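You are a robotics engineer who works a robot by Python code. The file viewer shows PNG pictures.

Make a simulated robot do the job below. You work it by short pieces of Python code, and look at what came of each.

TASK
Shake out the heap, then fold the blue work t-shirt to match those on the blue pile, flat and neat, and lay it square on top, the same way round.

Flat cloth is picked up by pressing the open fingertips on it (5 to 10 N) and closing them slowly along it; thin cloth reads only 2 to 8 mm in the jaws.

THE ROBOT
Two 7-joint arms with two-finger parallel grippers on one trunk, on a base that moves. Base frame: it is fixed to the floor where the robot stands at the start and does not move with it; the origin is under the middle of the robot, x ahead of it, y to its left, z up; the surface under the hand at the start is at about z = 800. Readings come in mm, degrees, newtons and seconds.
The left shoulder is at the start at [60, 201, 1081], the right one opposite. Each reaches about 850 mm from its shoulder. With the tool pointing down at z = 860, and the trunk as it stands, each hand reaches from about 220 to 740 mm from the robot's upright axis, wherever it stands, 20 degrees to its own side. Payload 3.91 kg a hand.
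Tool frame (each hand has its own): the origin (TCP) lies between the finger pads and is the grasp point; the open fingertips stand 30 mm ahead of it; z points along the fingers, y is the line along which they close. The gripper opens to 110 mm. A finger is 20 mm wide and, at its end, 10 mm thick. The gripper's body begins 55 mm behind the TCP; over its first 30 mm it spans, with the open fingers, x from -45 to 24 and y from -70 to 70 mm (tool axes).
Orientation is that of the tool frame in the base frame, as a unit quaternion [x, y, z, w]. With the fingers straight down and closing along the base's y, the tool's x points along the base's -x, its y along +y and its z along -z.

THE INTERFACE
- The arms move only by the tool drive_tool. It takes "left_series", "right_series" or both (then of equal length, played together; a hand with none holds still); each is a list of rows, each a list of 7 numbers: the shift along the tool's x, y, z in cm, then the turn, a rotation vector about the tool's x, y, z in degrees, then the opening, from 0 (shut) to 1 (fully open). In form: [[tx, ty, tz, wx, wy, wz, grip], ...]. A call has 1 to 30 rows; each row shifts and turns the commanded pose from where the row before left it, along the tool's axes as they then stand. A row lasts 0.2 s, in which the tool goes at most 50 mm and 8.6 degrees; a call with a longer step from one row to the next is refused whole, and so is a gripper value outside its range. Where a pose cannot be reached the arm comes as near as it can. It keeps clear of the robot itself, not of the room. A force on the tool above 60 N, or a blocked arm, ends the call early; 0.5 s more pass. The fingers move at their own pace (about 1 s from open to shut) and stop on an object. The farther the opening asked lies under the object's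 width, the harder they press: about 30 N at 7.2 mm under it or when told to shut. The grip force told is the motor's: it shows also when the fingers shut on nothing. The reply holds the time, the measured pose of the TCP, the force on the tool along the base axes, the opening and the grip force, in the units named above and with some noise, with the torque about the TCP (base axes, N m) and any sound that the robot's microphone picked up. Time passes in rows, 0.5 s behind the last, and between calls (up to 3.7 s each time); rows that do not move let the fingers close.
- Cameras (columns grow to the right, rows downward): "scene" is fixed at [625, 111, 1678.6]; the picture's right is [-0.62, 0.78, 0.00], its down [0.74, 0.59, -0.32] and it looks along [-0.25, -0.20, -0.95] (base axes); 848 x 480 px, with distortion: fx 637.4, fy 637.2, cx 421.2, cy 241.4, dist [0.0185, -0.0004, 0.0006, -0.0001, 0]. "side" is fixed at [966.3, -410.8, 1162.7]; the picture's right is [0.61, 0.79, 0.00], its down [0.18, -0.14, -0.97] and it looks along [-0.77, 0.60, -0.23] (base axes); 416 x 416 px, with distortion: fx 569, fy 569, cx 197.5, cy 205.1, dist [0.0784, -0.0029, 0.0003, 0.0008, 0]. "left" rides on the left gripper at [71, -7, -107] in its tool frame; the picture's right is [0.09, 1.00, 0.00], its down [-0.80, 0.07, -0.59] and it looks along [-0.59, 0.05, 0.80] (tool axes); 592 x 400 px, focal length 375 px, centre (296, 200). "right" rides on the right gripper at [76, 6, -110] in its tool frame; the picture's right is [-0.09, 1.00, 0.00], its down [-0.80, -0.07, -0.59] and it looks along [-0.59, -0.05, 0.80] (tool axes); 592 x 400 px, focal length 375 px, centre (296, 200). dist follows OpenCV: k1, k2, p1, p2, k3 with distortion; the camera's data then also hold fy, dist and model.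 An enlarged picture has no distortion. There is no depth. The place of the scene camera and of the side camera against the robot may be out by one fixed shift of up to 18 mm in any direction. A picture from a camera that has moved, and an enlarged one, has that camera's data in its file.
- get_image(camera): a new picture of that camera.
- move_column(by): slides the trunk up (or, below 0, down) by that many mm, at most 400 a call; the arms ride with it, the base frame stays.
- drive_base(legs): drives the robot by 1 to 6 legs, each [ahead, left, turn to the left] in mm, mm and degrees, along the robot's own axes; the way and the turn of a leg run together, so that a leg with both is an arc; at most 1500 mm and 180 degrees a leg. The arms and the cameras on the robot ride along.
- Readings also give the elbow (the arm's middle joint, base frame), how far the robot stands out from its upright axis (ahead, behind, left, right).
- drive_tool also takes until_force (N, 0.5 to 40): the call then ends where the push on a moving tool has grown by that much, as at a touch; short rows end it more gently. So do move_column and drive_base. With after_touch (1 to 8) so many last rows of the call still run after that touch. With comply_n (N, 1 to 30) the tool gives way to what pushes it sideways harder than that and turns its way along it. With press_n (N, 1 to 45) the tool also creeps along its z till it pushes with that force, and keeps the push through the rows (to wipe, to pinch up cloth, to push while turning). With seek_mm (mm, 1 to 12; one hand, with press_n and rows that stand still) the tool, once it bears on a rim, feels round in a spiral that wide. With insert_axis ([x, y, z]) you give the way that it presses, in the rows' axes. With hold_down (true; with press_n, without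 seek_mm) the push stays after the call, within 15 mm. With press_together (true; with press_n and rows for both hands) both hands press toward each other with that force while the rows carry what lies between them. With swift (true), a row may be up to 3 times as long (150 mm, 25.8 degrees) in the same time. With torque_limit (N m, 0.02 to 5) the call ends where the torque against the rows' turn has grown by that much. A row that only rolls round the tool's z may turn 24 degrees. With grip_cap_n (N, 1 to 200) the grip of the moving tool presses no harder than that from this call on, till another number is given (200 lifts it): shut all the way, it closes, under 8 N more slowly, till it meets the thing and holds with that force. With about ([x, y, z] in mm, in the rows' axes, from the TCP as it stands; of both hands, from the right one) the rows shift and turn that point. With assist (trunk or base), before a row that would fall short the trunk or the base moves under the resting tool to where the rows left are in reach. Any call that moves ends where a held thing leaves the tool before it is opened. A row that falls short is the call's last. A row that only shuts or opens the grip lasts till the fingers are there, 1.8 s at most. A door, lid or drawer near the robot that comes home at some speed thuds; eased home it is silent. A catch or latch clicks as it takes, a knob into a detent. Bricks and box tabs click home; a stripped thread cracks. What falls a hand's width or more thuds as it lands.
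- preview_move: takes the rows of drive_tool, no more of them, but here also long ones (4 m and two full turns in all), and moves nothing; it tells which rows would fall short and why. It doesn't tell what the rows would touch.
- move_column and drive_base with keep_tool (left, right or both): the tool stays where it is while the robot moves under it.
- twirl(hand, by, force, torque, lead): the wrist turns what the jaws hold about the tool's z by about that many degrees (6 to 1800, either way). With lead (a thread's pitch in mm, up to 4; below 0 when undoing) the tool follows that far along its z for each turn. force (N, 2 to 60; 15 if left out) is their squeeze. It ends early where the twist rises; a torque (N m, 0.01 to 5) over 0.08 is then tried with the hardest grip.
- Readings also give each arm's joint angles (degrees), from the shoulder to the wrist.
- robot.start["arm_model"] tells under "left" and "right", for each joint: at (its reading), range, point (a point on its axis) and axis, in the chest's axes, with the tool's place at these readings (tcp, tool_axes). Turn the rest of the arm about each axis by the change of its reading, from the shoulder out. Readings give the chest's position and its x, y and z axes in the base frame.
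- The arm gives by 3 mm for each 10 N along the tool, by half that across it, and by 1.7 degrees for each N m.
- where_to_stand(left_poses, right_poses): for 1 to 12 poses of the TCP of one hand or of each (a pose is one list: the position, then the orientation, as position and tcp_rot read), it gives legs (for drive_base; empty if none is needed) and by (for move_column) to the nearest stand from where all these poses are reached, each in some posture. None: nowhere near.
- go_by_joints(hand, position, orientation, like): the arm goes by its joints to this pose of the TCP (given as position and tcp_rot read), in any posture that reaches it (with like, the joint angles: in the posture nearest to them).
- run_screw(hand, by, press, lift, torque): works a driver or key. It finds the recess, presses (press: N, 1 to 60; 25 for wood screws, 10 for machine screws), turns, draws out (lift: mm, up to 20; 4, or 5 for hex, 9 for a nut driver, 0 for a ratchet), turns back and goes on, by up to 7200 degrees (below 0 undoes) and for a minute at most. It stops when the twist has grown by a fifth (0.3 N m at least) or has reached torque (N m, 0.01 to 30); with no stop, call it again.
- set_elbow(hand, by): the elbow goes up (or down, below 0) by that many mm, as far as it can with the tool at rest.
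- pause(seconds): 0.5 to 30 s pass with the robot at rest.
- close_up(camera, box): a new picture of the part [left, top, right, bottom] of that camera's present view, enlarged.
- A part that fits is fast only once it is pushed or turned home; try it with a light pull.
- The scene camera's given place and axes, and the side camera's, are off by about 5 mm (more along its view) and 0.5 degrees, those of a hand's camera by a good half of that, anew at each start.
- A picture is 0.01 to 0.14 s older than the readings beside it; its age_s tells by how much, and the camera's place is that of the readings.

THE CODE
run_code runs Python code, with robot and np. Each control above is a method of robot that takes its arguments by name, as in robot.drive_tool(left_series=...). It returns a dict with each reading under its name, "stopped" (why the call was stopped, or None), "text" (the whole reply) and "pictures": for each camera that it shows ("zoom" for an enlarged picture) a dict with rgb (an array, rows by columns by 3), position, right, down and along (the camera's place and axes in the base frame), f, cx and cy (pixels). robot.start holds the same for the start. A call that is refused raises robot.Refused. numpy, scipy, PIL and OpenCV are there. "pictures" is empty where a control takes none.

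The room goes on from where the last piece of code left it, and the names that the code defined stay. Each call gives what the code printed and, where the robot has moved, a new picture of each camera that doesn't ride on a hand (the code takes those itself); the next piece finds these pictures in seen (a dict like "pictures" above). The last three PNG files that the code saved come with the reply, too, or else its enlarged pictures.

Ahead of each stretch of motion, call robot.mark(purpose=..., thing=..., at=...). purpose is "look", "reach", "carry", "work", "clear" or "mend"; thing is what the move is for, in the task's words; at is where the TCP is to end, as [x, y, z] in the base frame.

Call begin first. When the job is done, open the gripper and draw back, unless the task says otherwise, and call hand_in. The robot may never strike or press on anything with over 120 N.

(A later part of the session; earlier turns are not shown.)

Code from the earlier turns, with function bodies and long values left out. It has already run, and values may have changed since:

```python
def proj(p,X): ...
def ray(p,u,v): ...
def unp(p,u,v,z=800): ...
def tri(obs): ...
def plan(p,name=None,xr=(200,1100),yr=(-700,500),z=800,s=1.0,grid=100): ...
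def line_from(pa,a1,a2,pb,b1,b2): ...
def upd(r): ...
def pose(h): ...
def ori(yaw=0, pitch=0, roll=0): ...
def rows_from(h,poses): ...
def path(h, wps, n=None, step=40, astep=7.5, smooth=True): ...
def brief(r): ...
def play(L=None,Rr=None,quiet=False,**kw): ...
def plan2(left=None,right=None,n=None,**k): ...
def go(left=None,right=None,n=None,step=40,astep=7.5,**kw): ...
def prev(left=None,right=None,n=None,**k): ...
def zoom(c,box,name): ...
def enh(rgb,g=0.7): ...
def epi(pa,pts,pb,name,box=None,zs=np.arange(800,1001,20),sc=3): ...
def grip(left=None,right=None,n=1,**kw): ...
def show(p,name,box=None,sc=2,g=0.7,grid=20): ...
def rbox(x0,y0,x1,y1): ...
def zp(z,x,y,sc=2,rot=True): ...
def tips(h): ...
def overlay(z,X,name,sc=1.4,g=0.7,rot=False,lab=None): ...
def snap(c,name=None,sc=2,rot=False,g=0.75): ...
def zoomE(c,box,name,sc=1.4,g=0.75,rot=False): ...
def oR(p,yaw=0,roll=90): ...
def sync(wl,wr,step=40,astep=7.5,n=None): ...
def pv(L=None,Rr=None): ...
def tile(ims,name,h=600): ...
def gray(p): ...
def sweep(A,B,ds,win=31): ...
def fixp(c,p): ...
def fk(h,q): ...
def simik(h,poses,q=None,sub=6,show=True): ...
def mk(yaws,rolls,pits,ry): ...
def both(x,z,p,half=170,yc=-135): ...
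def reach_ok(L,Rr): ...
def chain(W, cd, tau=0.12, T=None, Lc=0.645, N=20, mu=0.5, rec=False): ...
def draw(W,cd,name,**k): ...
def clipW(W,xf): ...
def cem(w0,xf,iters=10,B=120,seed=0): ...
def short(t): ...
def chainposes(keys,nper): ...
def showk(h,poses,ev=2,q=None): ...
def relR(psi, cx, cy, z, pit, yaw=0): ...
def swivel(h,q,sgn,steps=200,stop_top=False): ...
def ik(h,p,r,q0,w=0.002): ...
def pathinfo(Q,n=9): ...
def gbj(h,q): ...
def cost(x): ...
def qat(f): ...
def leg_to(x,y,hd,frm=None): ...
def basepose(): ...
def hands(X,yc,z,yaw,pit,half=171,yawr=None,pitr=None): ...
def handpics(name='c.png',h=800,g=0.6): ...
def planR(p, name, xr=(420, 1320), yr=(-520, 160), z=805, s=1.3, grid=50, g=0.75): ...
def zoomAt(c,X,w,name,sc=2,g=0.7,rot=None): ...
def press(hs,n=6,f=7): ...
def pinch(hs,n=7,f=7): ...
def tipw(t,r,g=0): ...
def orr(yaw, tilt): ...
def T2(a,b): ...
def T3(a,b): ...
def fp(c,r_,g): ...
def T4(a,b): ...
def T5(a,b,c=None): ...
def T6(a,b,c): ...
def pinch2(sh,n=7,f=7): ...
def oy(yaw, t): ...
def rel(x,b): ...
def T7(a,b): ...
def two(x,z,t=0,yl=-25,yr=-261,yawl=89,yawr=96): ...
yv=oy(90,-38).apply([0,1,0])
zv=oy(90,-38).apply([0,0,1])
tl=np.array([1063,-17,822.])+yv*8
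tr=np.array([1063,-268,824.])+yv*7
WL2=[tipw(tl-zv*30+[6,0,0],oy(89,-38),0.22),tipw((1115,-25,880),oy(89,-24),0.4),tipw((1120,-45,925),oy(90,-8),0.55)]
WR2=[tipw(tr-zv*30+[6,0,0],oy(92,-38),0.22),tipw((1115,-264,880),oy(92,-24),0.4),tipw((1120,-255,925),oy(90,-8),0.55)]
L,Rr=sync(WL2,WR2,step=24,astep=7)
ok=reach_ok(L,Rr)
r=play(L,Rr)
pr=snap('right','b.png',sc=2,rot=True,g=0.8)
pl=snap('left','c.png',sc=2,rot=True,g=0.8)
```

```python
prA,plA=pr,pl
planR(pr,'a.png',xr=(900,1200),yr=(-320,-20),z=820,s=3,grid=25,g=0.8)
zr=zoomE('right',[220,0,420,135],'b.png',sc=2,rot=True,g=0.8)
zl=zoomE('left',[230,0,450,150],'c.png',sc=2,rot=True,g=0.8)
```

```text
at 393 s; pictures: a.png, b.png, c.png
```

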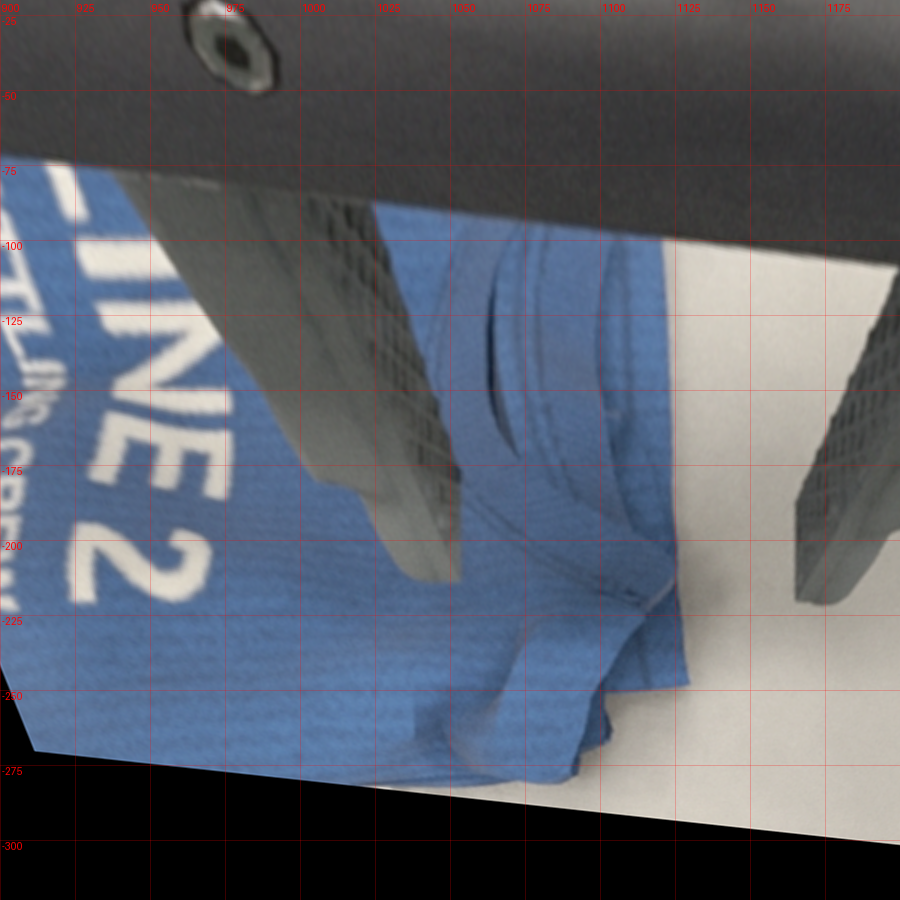

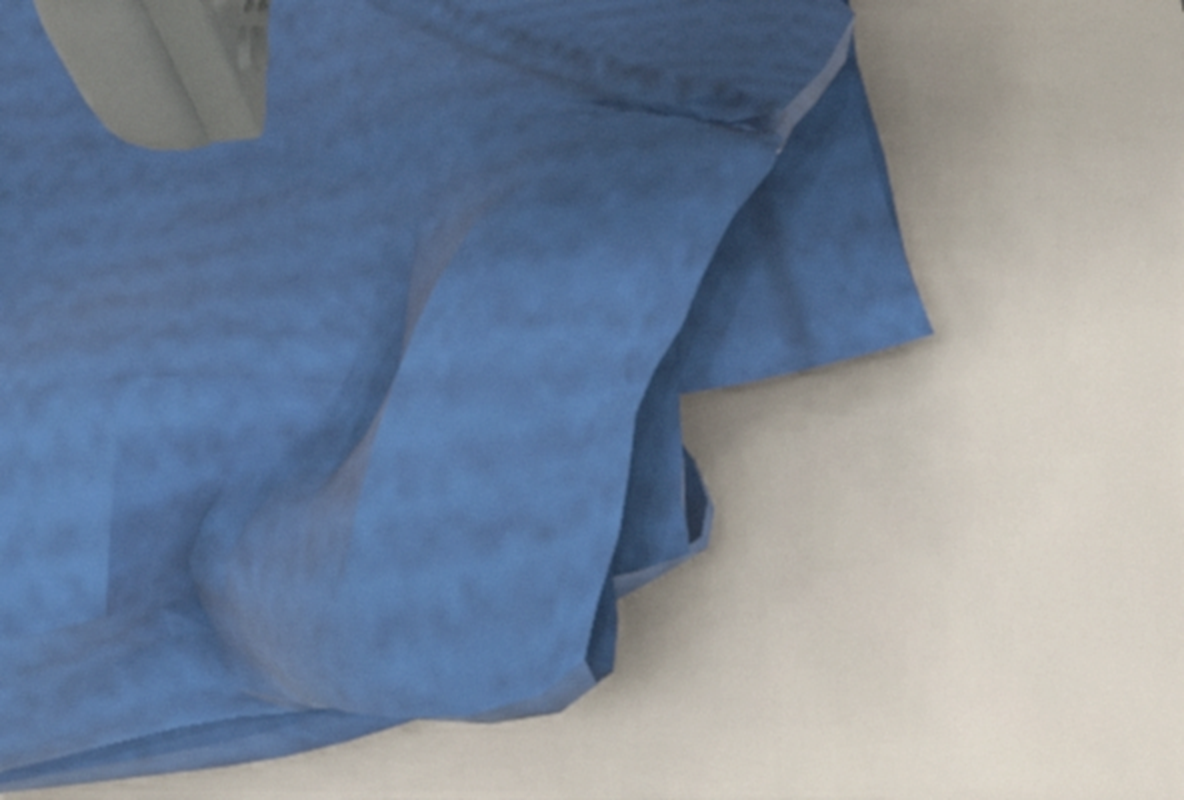

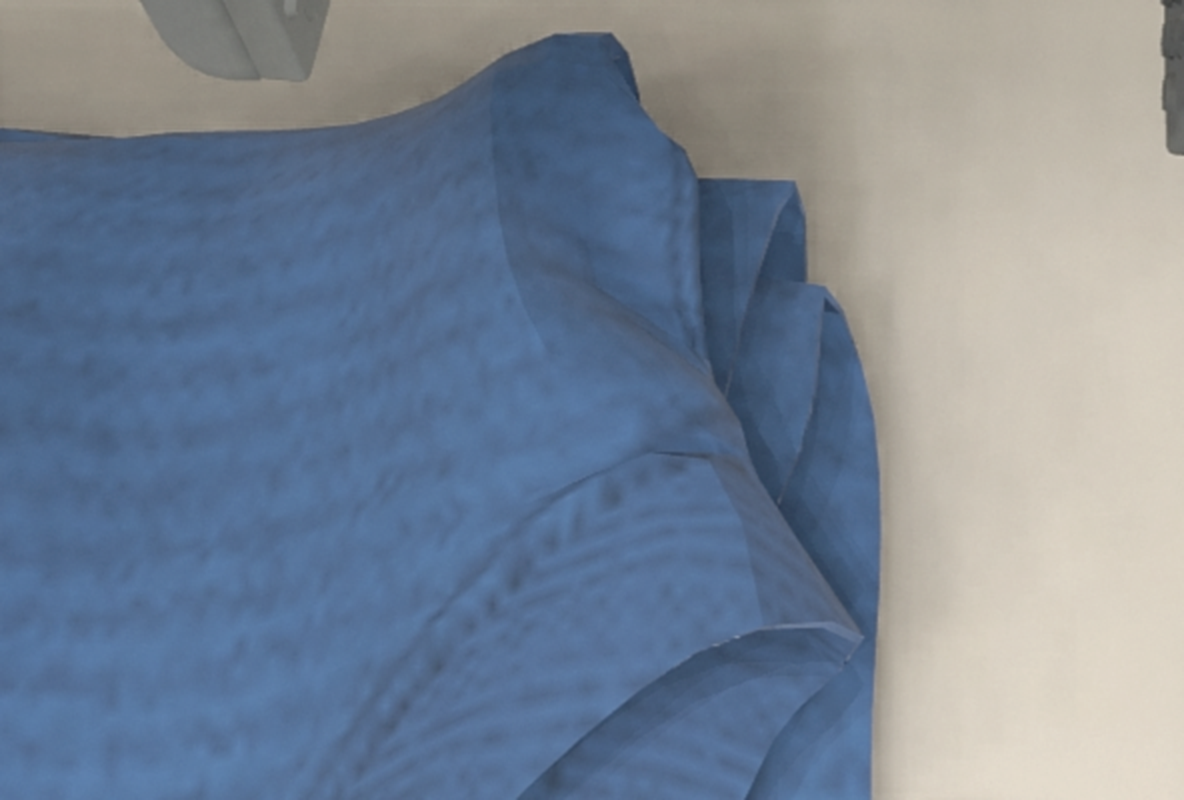

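```python
robot.mark(purpose='reach',thing='blue work t-shirt',at=[1087,-143,840])
zrA,zlA=zr,zl
WL2=[tipw((1087,-28,866),oy(90,0),0.52)]; WR2=[tipw((1088,-259,866),oy(90,0),0.42)]
L,Rr=sync(WL2,WR2,step=20,astep=7); ok=reach_ok(L,Rr); print(len(L),ok); assert ok[0]
r=play(L,Rr)
zr=zoomE('right',[150,0,480,223],None); zl=zoomE('left',[130,0,460,223],None)
overlay(zr,fp((1088,-259,812),oy(90,0),46),'b.png',sc=2,rot=True,g=0.8)
overlay(zl,fp((1087,-28,812),oy(90,0),57),'c.png',sc=2,rot=True,g=0.8)
```

```text
4 (True, 'every row is in reach')
t 394.5 stop=None
 left p=[1087.5  -28.8  895.4] z=[ 0. -0. -1.] y=[-1.  0. -0.] F=[-0.6, 0.4, -0.1] gap=57.4 j=[-5, 70, 22, 69, -48, 59, 45] el=[897.0, -221.0, 1261.0]
 right p=[1087.4 -259.5  896.3] z=[ 0. -0. -1.] y=[-1. -0.  0.] F=[-0.1, -0.2, 0.4] gap=46.5 j=[-46, 57, -12, 114, -14, 24, 53] el=[1188.0, -337.0, 1388.0]
at 395 s; pictures: scene, side, b.png, c.png
```

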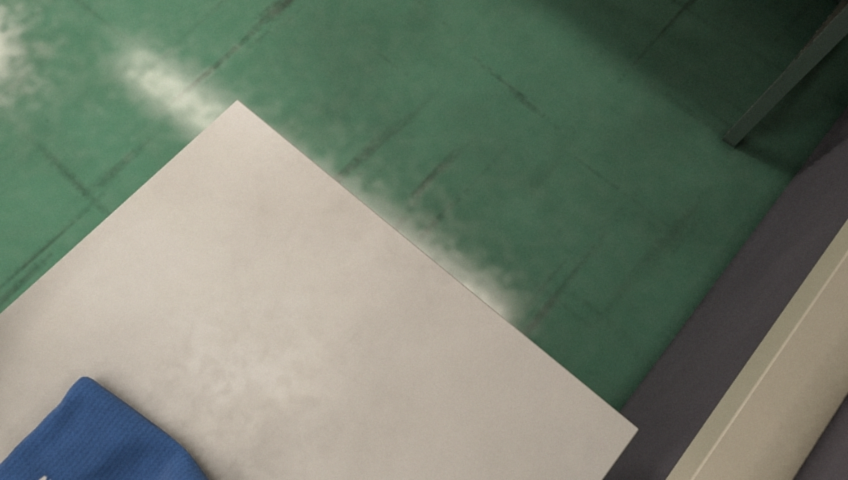

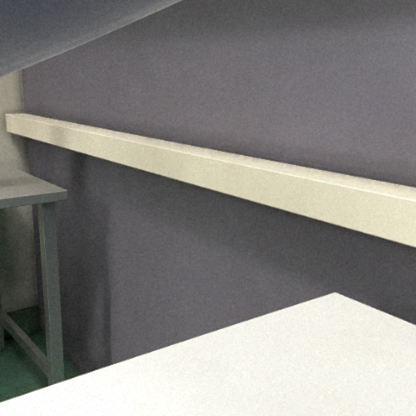

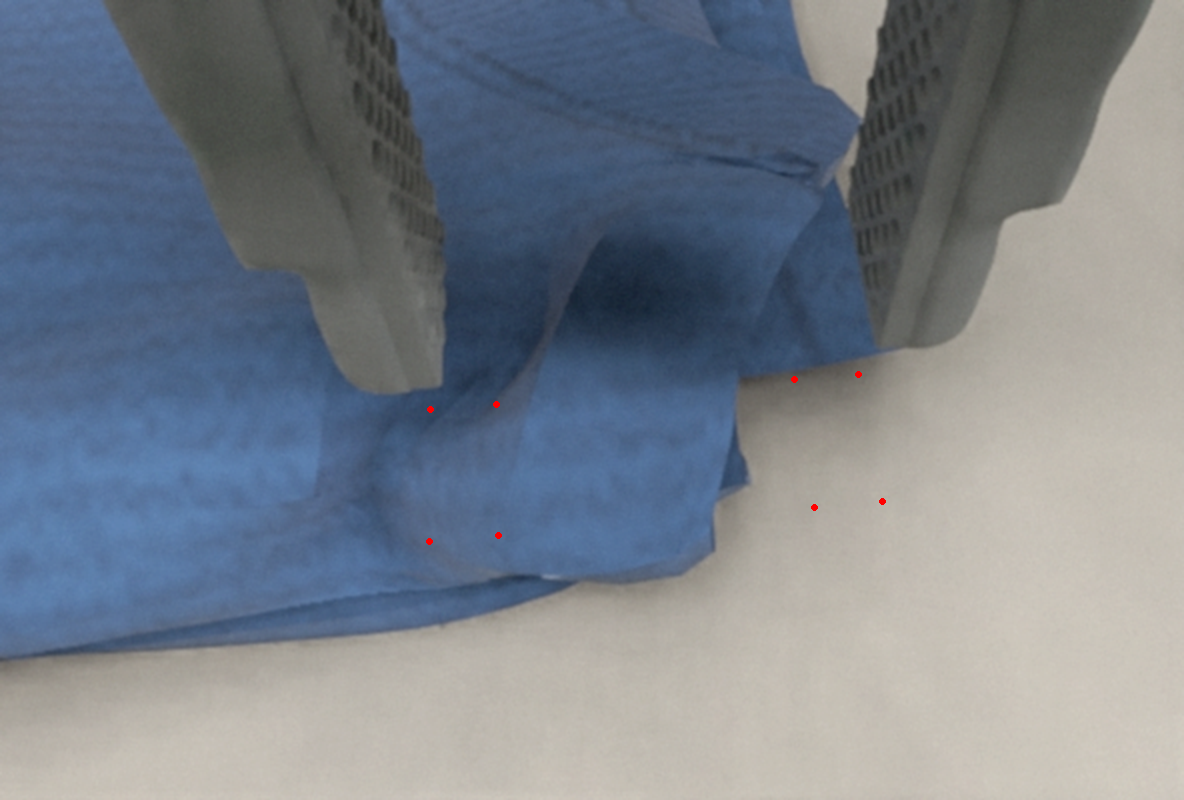

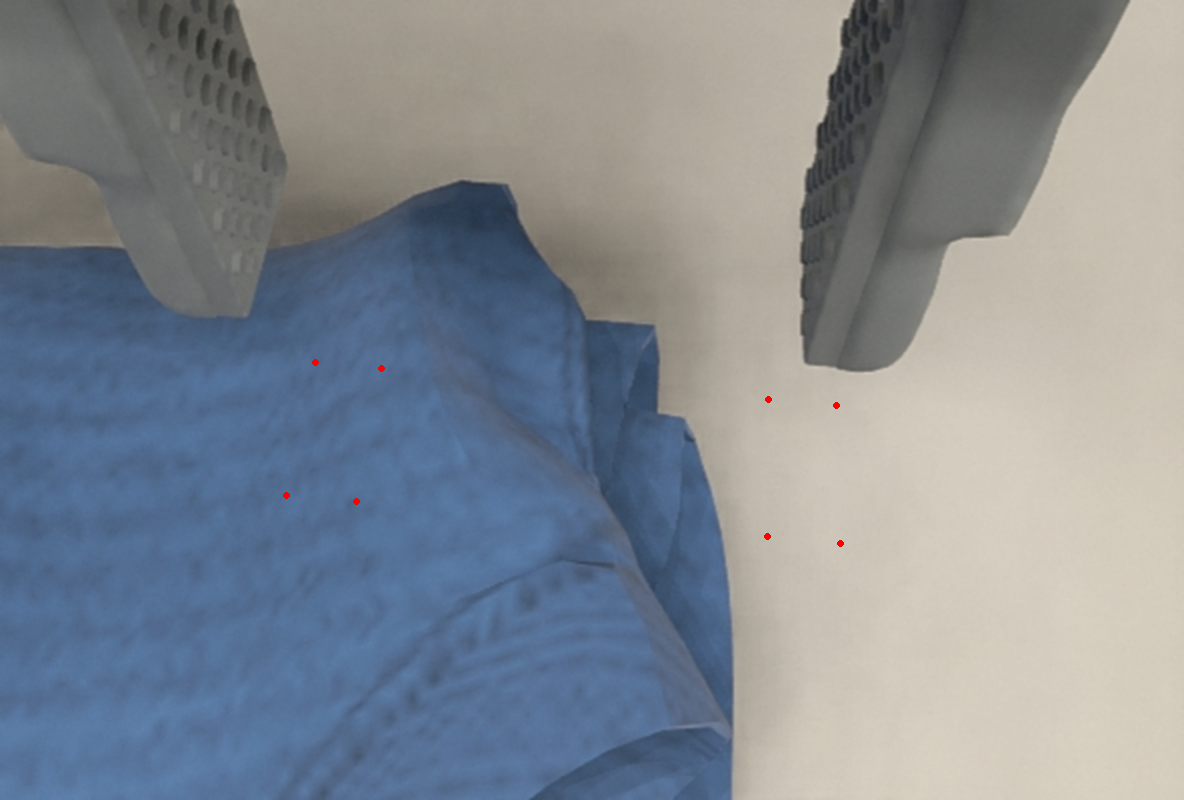

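```python
WL2=[tipw((1085,-28,840),oy(90,-7),0.52),tipw((1085,-28,815),oy(90,-10),0.52)]; WR2=[tipw((1087,-258,840),oy(90,-8),0.42),tipw((1087,-258,815),oy(90,-12),0.42)]
L,Rr=sync(WL2,WR2,step=15,astep=7); ok=reach_ok(L,Rr); print(len(L),ok); assert ok[0]
r=play(L,Rr)
r=press(['left','right'],n=8,f=8); print(r['left_torque'],r['right_torque'])
for h in ('left','right'): print(h,np.round(tips(h))[[0,1,4,5]].tolist())
zr=zoomE('right',[150,0,480,223],'b.png',sc=2,rot=True,g=0.8); zl=zoomE('left',[130,0,460,223],'c.png',sc=2,rot=True,g=0.8)
```

```text
4 (True, 'every row is in reach')
t 395.8 stop=None
 left p=[1090.4  -27.7  844.6] z=[-0.18 -0.   -0.98] y=[-0.98  0.    0.18] F=[-0.4, 0.4, 0.1] gap=57.4 j=[-11, 79, 15, 62, -52, 63, 49] el=[947.0, -211.0, 1227.0]
 right p=[1093.8 -257.7  844.5] z=[-0.21 -0.   -0.98] y=[-0.98  0.    0.21] F=[0.0, -0.1, 0.5] gap=46.5 j=[-32, 62, -6, 117, -16, 5, 46] el=[1220.0, -279.0, 1346.0]
t 397.6 stop=None
 left p=[1088.9  -27.9  835.5] z=[-0.17 -0.   -0.99] y=[-0.99  0.    0.17] F=[-0.6, -1.8, 9.1] gap=57.1 j=[-10, 80, 15, 61, -52, 62, 48] el=[947.0, -210.0, 1220.0]
 right p=[1091.8 -258.2  836.1] z=[-0.2  -0.   -0.98] y=[-0.98  0.    0.2 ] F=[1.4, -1.1, 8.1] gap=46.5 j=[-32, 64, -7, 116, -16, 4, 46] el=[1213.0, -276.0, 1339.0]
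[-0.15, -0.29, -0.03] [-0.02, -0.25, 0.0]
left [[1112.0, -18.0, 801.0], [1122.0, -18.0, 799.0], [1056.0, -18.0, 811.0], [1046.0, -18.0, 812.0]]
right [[1108.0, -248.0, 802.0], [1118.0, -248.0, 800.0], [1063.0, -248.0, 811.0], [1053.0, -248.0, 813.0]]
at 398 s; pictures: scene, side, b.png, c.png
```

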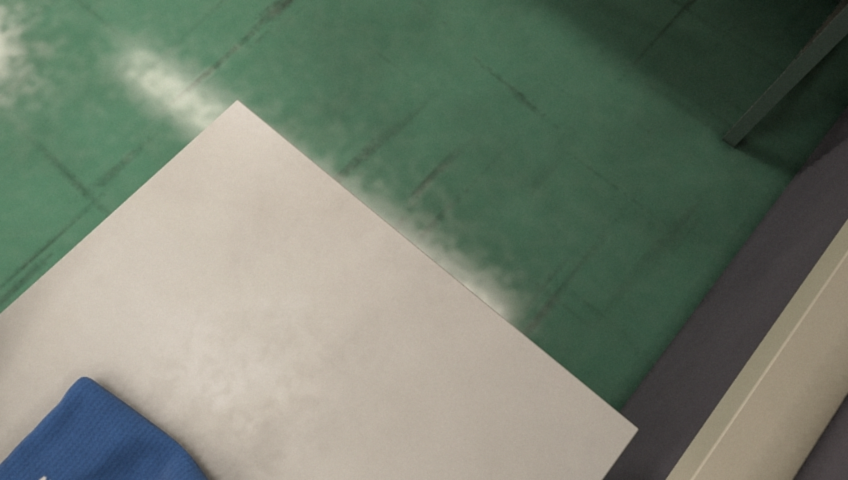

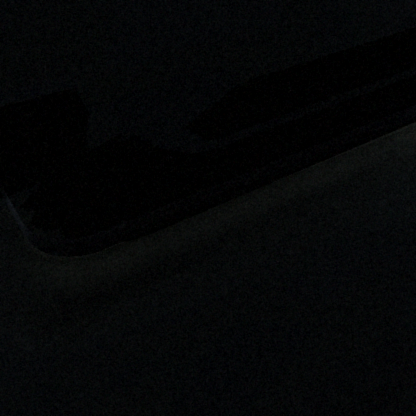

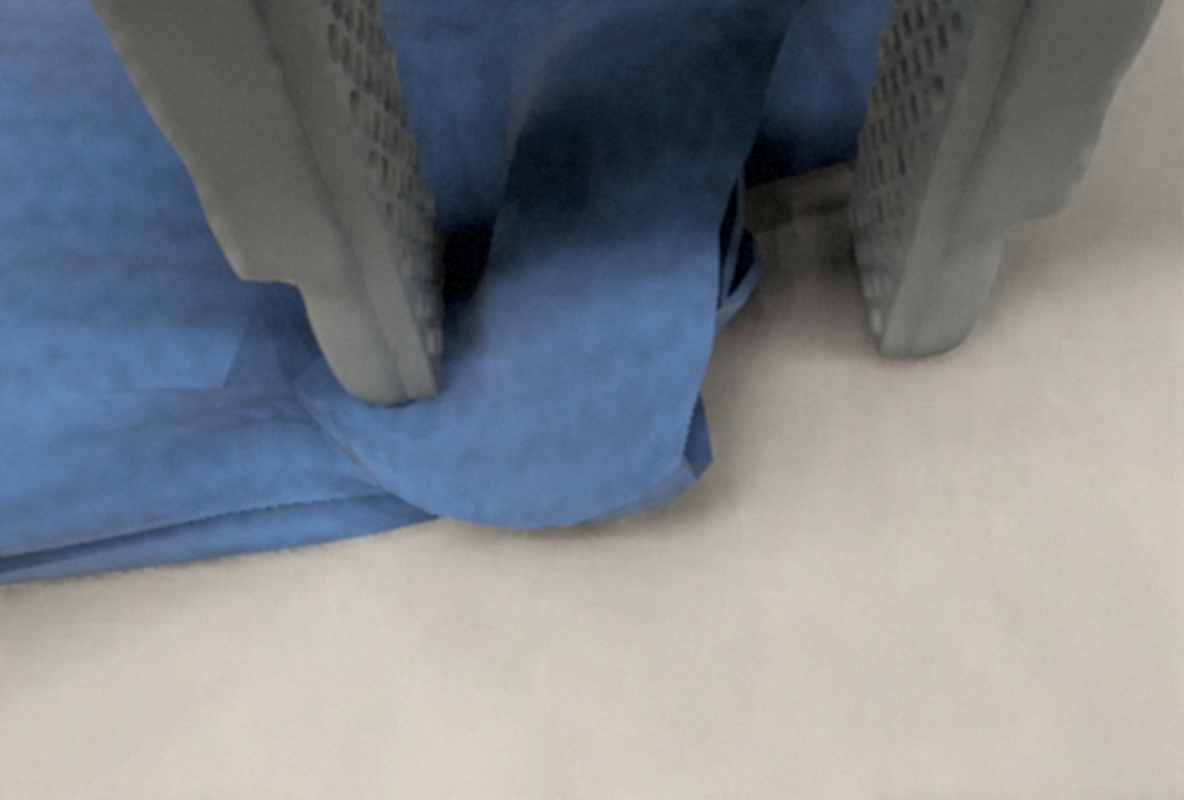

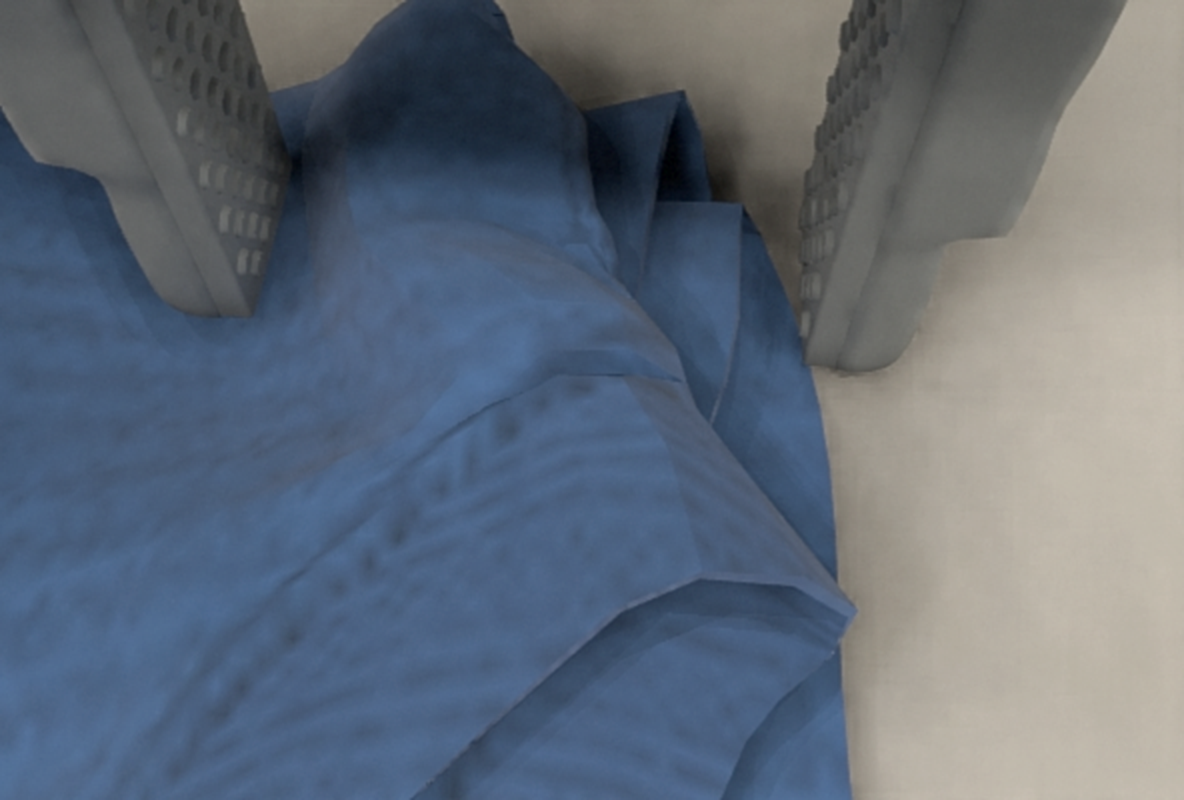

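```python
r=pinch(['left','right'],n=6,f=8)
zr=zoomE('right',[150,0,480,223],'b.png',sc=2,rot=True,g=0.8); zl=zoomE('left',[130,0,460,223],'c.png',sc=2,rot=True,g=0.8)
```

```text
t 406.0 stop=None
 left p=[1087.5  -27.2  836. ] z=[-0.18  0.   -0.98] y=[-0.98 -0.01  0.18] F=[-2.7, -0.2, 8.5] gap=6.7 j=[-11, 80, 15, 61, -52, 62, 49] el=[949.0, -210.0, 1222.0]
 right p=[1090.2 -257.9  835.5] z=[-0.22  0.   -0.98] y=[-0.98 -0.    0.22] F=[-1.6, -1.2, 8.4] gap=7.8 j=[-32, 64, -7, 116, -16, 4, 45] el=[1214.0, -275.0, 1338.0]
at 406 s; pictures: scene, side, b.png, c.png
```

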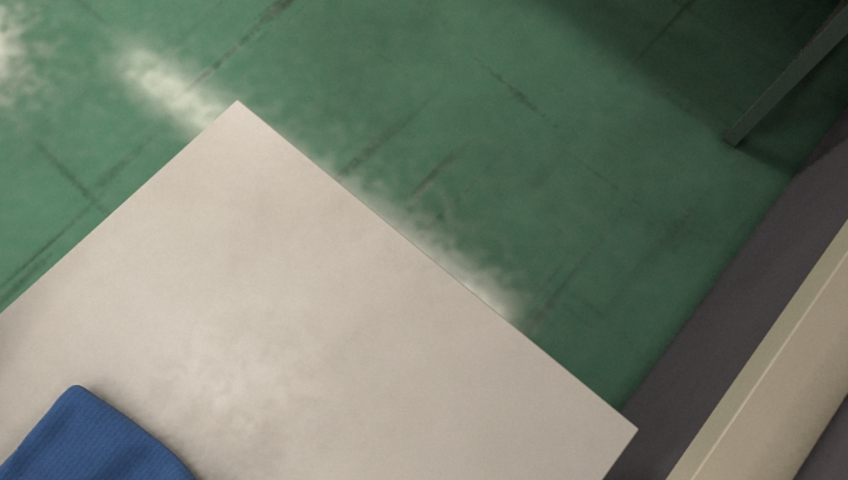

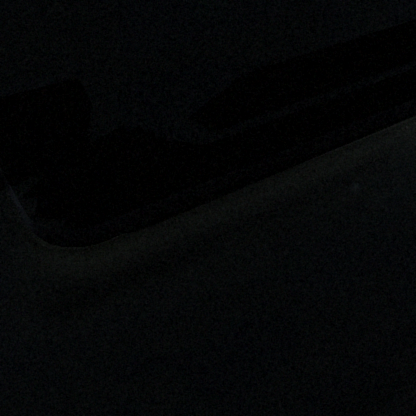

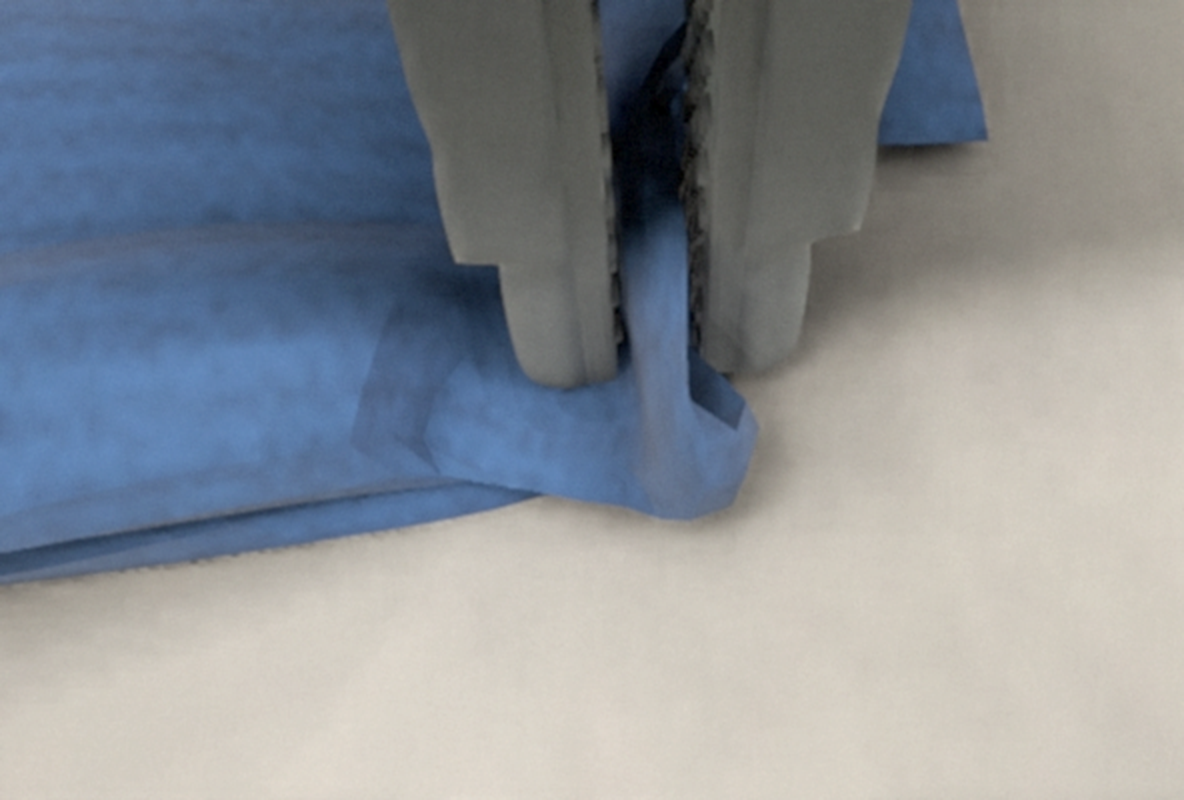

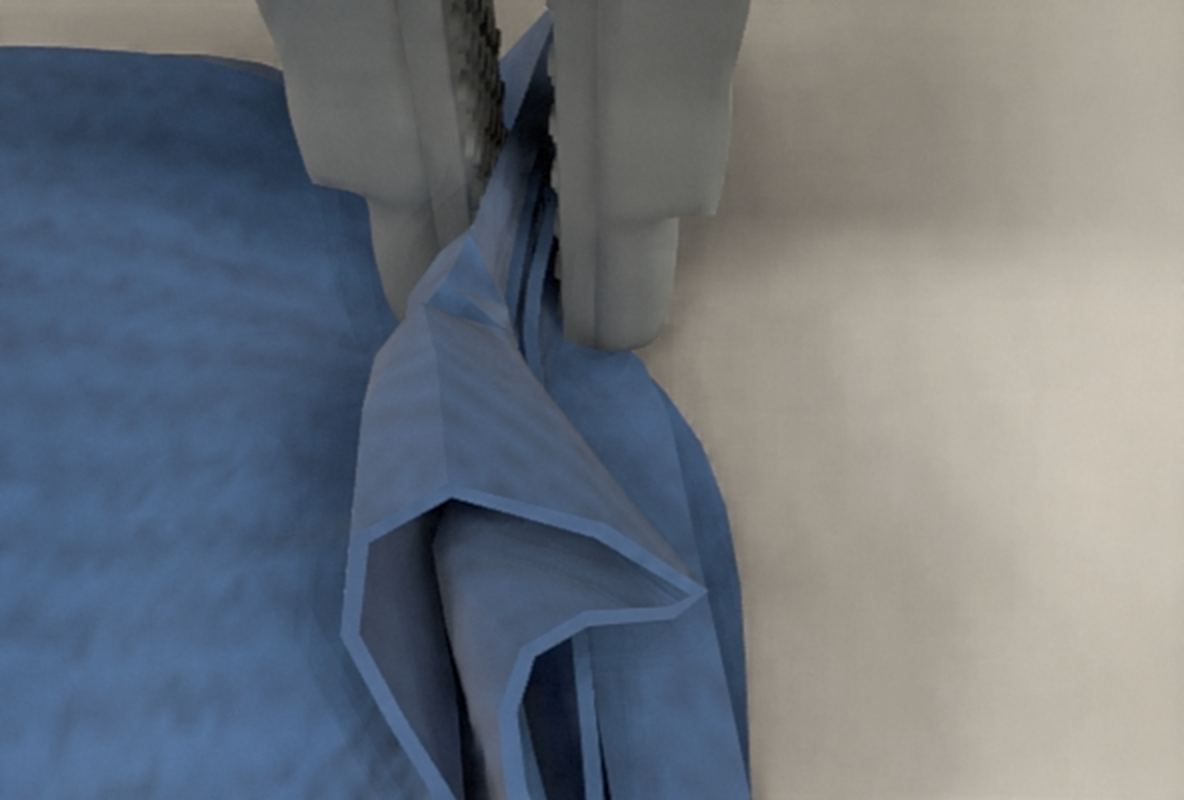

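```python
robot.mark(purpose='carry',thing='blue work t-shirt',at=[1660,-200,895])
WL2=[tipw((1080,-27,830),oy(90,-10)),tipw((1066,-26,875),oy(90,-8))]; WR2=[tipw((1082,-258,830),oy(90,-12)),tipw((1068,-259,875),oy(90,-10))]
L,Rr=sync(WL2,WR2,step=16,astep=7); ok=reach_ok(L,Rr); print(len(L),ok); assert ok[0]
r=play(L,Rr)
pr=snap('right','b.png',sc=2,rot=True,g=0.8); pl=snap('left','c.png',sc=2,rot=True,g=0.8)
```

```text
5 (True, 'every row is in reach')
t 407.6 stop=None
 left p=[1070.2  -26.   900.6] z=[-0.14 -0.01 -0.99] y=[-0.99  0.    0.14] F=[-0.6, 0.2, -0.7] gap=6.4 j=[-9, 70, 17, 67, -49, 64, 46] el=[919.0, -223.0, 1269.0]
 right p=[1073.4 -259.2  901.7] z=[-0.17 -0.01 -0.99] y=[-0.99  0.01  0.17] F=[-0.2, 0.2, -0.2] gap=6.4 j=[-38, 54, -6, 116, -13, 16, 48] el=[1223.0, -319.0, 1388.9]
at 408 s; pictures: scene, side, b.png, c.png
```

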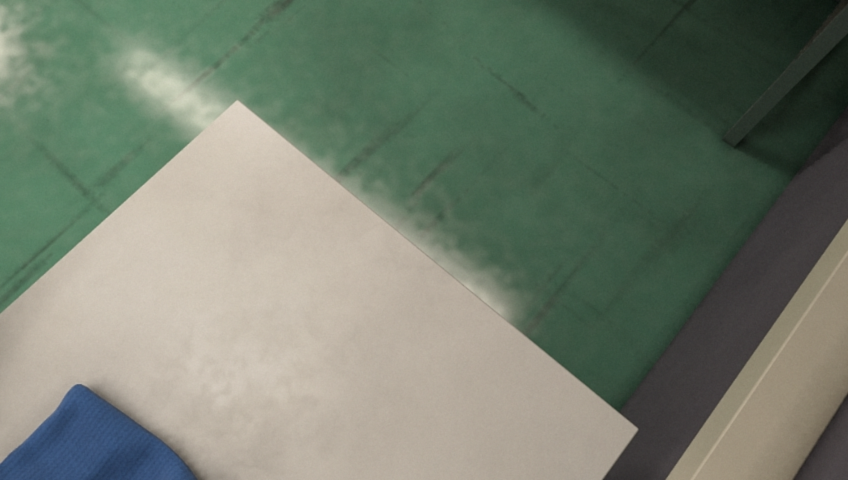

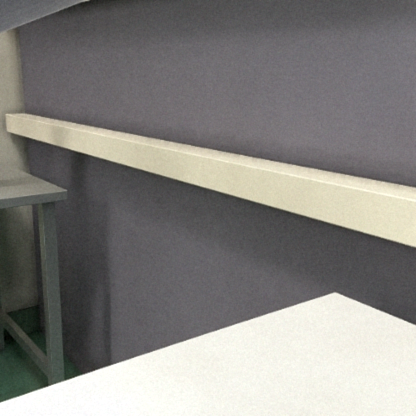

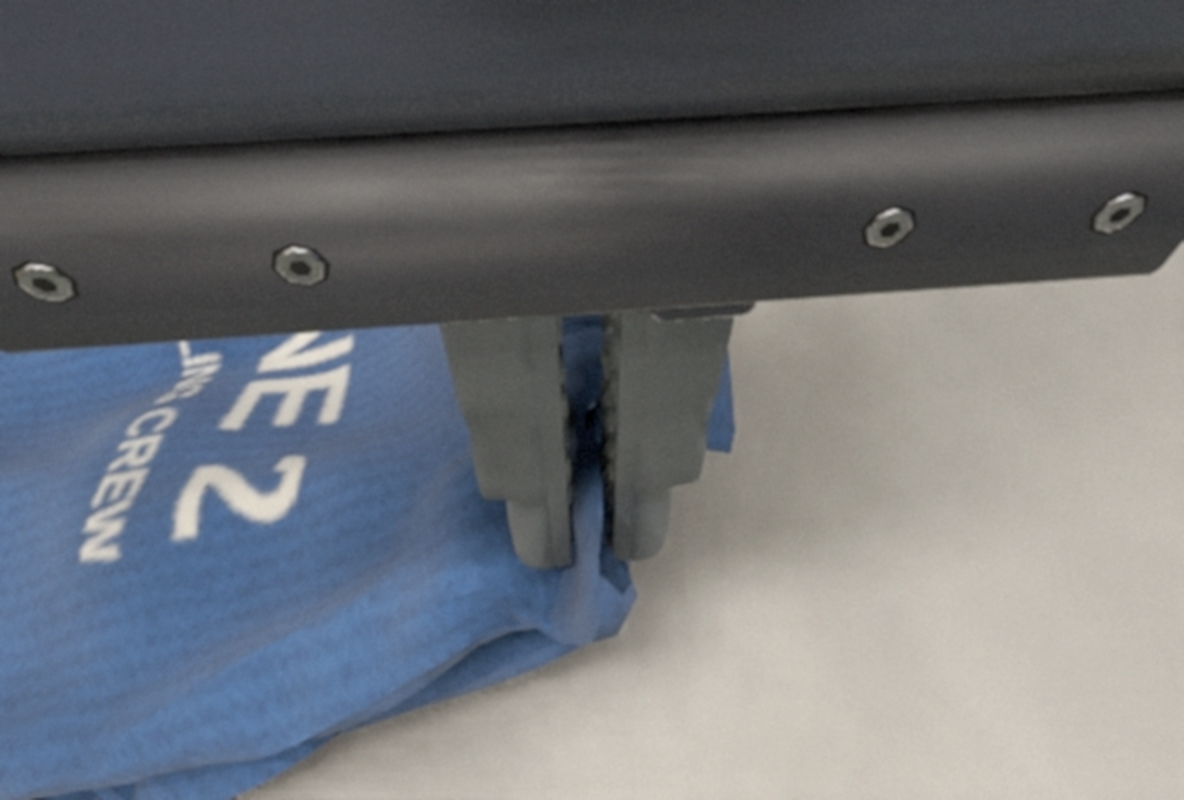

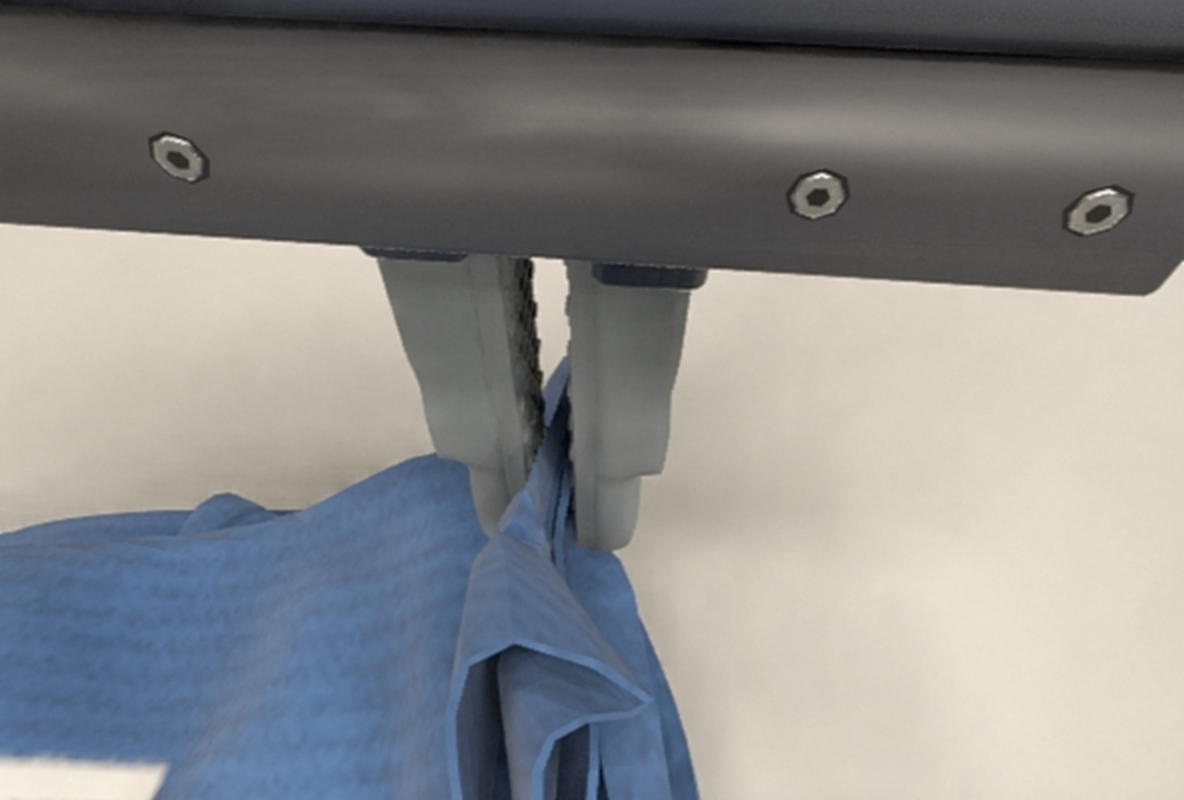

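```python
zr=zoomE('right',[200,20,420,200],'b.png',sc=2,rot=True,g=0.6)
for z in (808,830,850,870):
    print(z,[np.round(unp(*zp(pr,*v),z=z)[:2]).astype(int).tolist() for v in [(732,450),(580,648),(450,700),(330,745),(240,797)]])
overlay(pr,[(1102,-266,812),(1102,-250,812),(1130,-245,808),(1040,-277,810),(970,-280,810)],'a.png',sc=2,rot=True)
```

```text
808 [[1109, -212], [1056, -265], [1019, -274], [986, -281], [962, -291]]
830 [[1106, -225], [1059, -272], [1026, -280], [997, -286], [976, -295]]
850 [[1104, -236], [1062, -279], [1033, -286], [1007, -291], [988, -299]]
870 [[1102, -248], [1065, -285], [1040, -291], [1016, -296], [1000, -303]]
at 408 s; pictures: b.png, a.png
```

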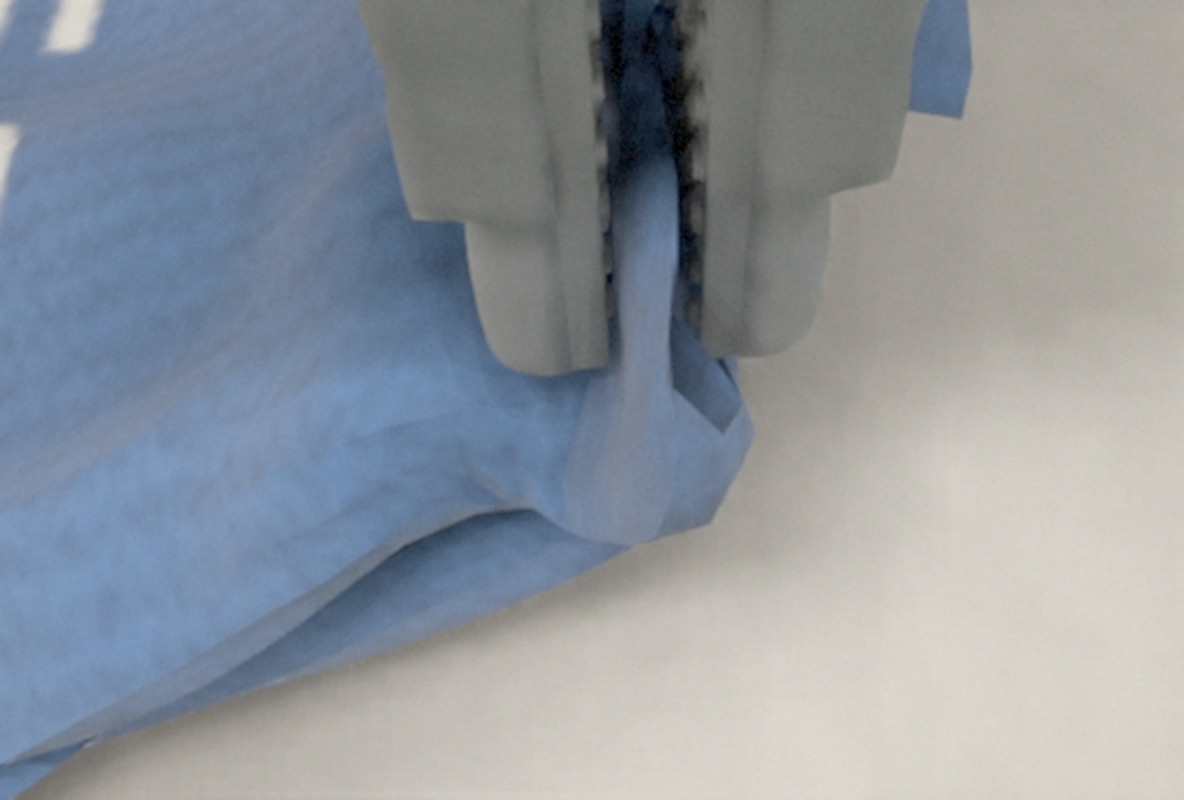

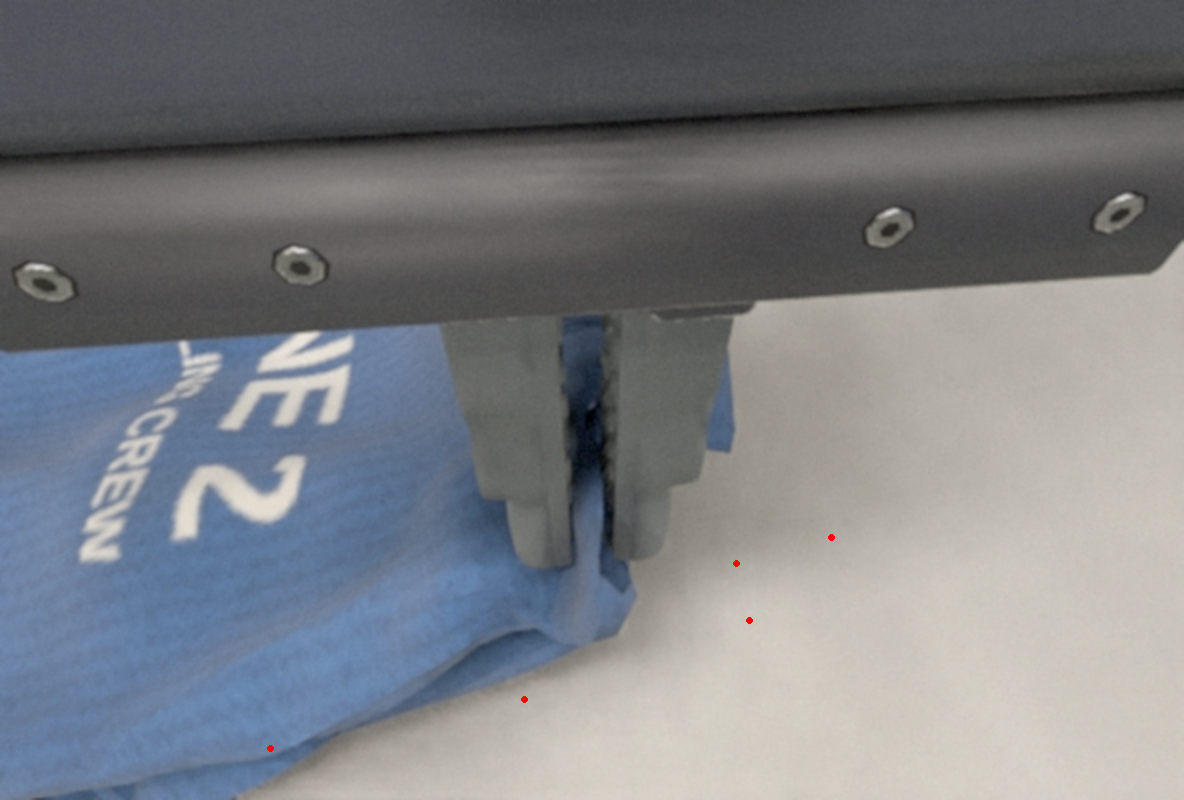

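```python
pts=[(1010,950,-6),(960,1040,-3),(935,1110,0),(930,1165,0)]
WL2=[tipw((x,-26,z),oy(90,t)) for x,z,t in pts]; WR2=[tipw((x+2,-261,z),oy(90,t)) for x,z,t in pts]
L,Rr=sync(WL2,WR2,step=24,astep=7); ok=reach_ok(L,Rr); print(len(L),ok); assert ok[0]; showk('left',L,ev=4); showk('right',Rr,ev=4)
r=play(L,Rr)
pr=snap('right','b.png',sc=2,rot=True,g=0.8); pl=snap('left','c.png',sc=2,rot=True,g=0.8)
```

```text
14 (True, 'every row is in reach')
[ -4  58  20  72 -46  68  39] el [-249  342 1318] tcp [-101  566  977]
[  1  48  23  71 -41  75  31] el [-286  307 1354] tcp [-149  566 1060]
[  3  42  26  64 -36  86  23] el [-303  279 1377] tcp [-182  566 1148]
[-49  49  -5 107 -10  35  54] el [  95  226 1419] tcp [-99 331 978]
[-55  46  -5  93  -9  54  58] el [  92  198 1433] tcp [-147  331 1060]
[-60  46  -4  76  -8  75  60] el [  82  183 1436] tcp [-180  331 1148]
t 411.4 stop=None
 left p=[ 927.6  -26.8 1194.4] z=[ 0.  0. -1.] y=[-1.    0.01 -0.  ] F=[0.0, 0.1, -0.8] gap=6.4 j=[1, 40, 27, 58, -36, 93, 20] el=[818.0, -321.0, 1385.0]
 right p=[ 932.3 -261.2 1194.9] z=[-0.  0. -1.] y=[-1.  0.  0.] F=[-0.2, 0.1, -0.7] gap=6.4 j=[-61, 45, -4, 70, -8, 82, 60] el=[1203.0, -418.0, 1440.0]
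at 412 s; pictures: scene, side, b.png, c.png
```

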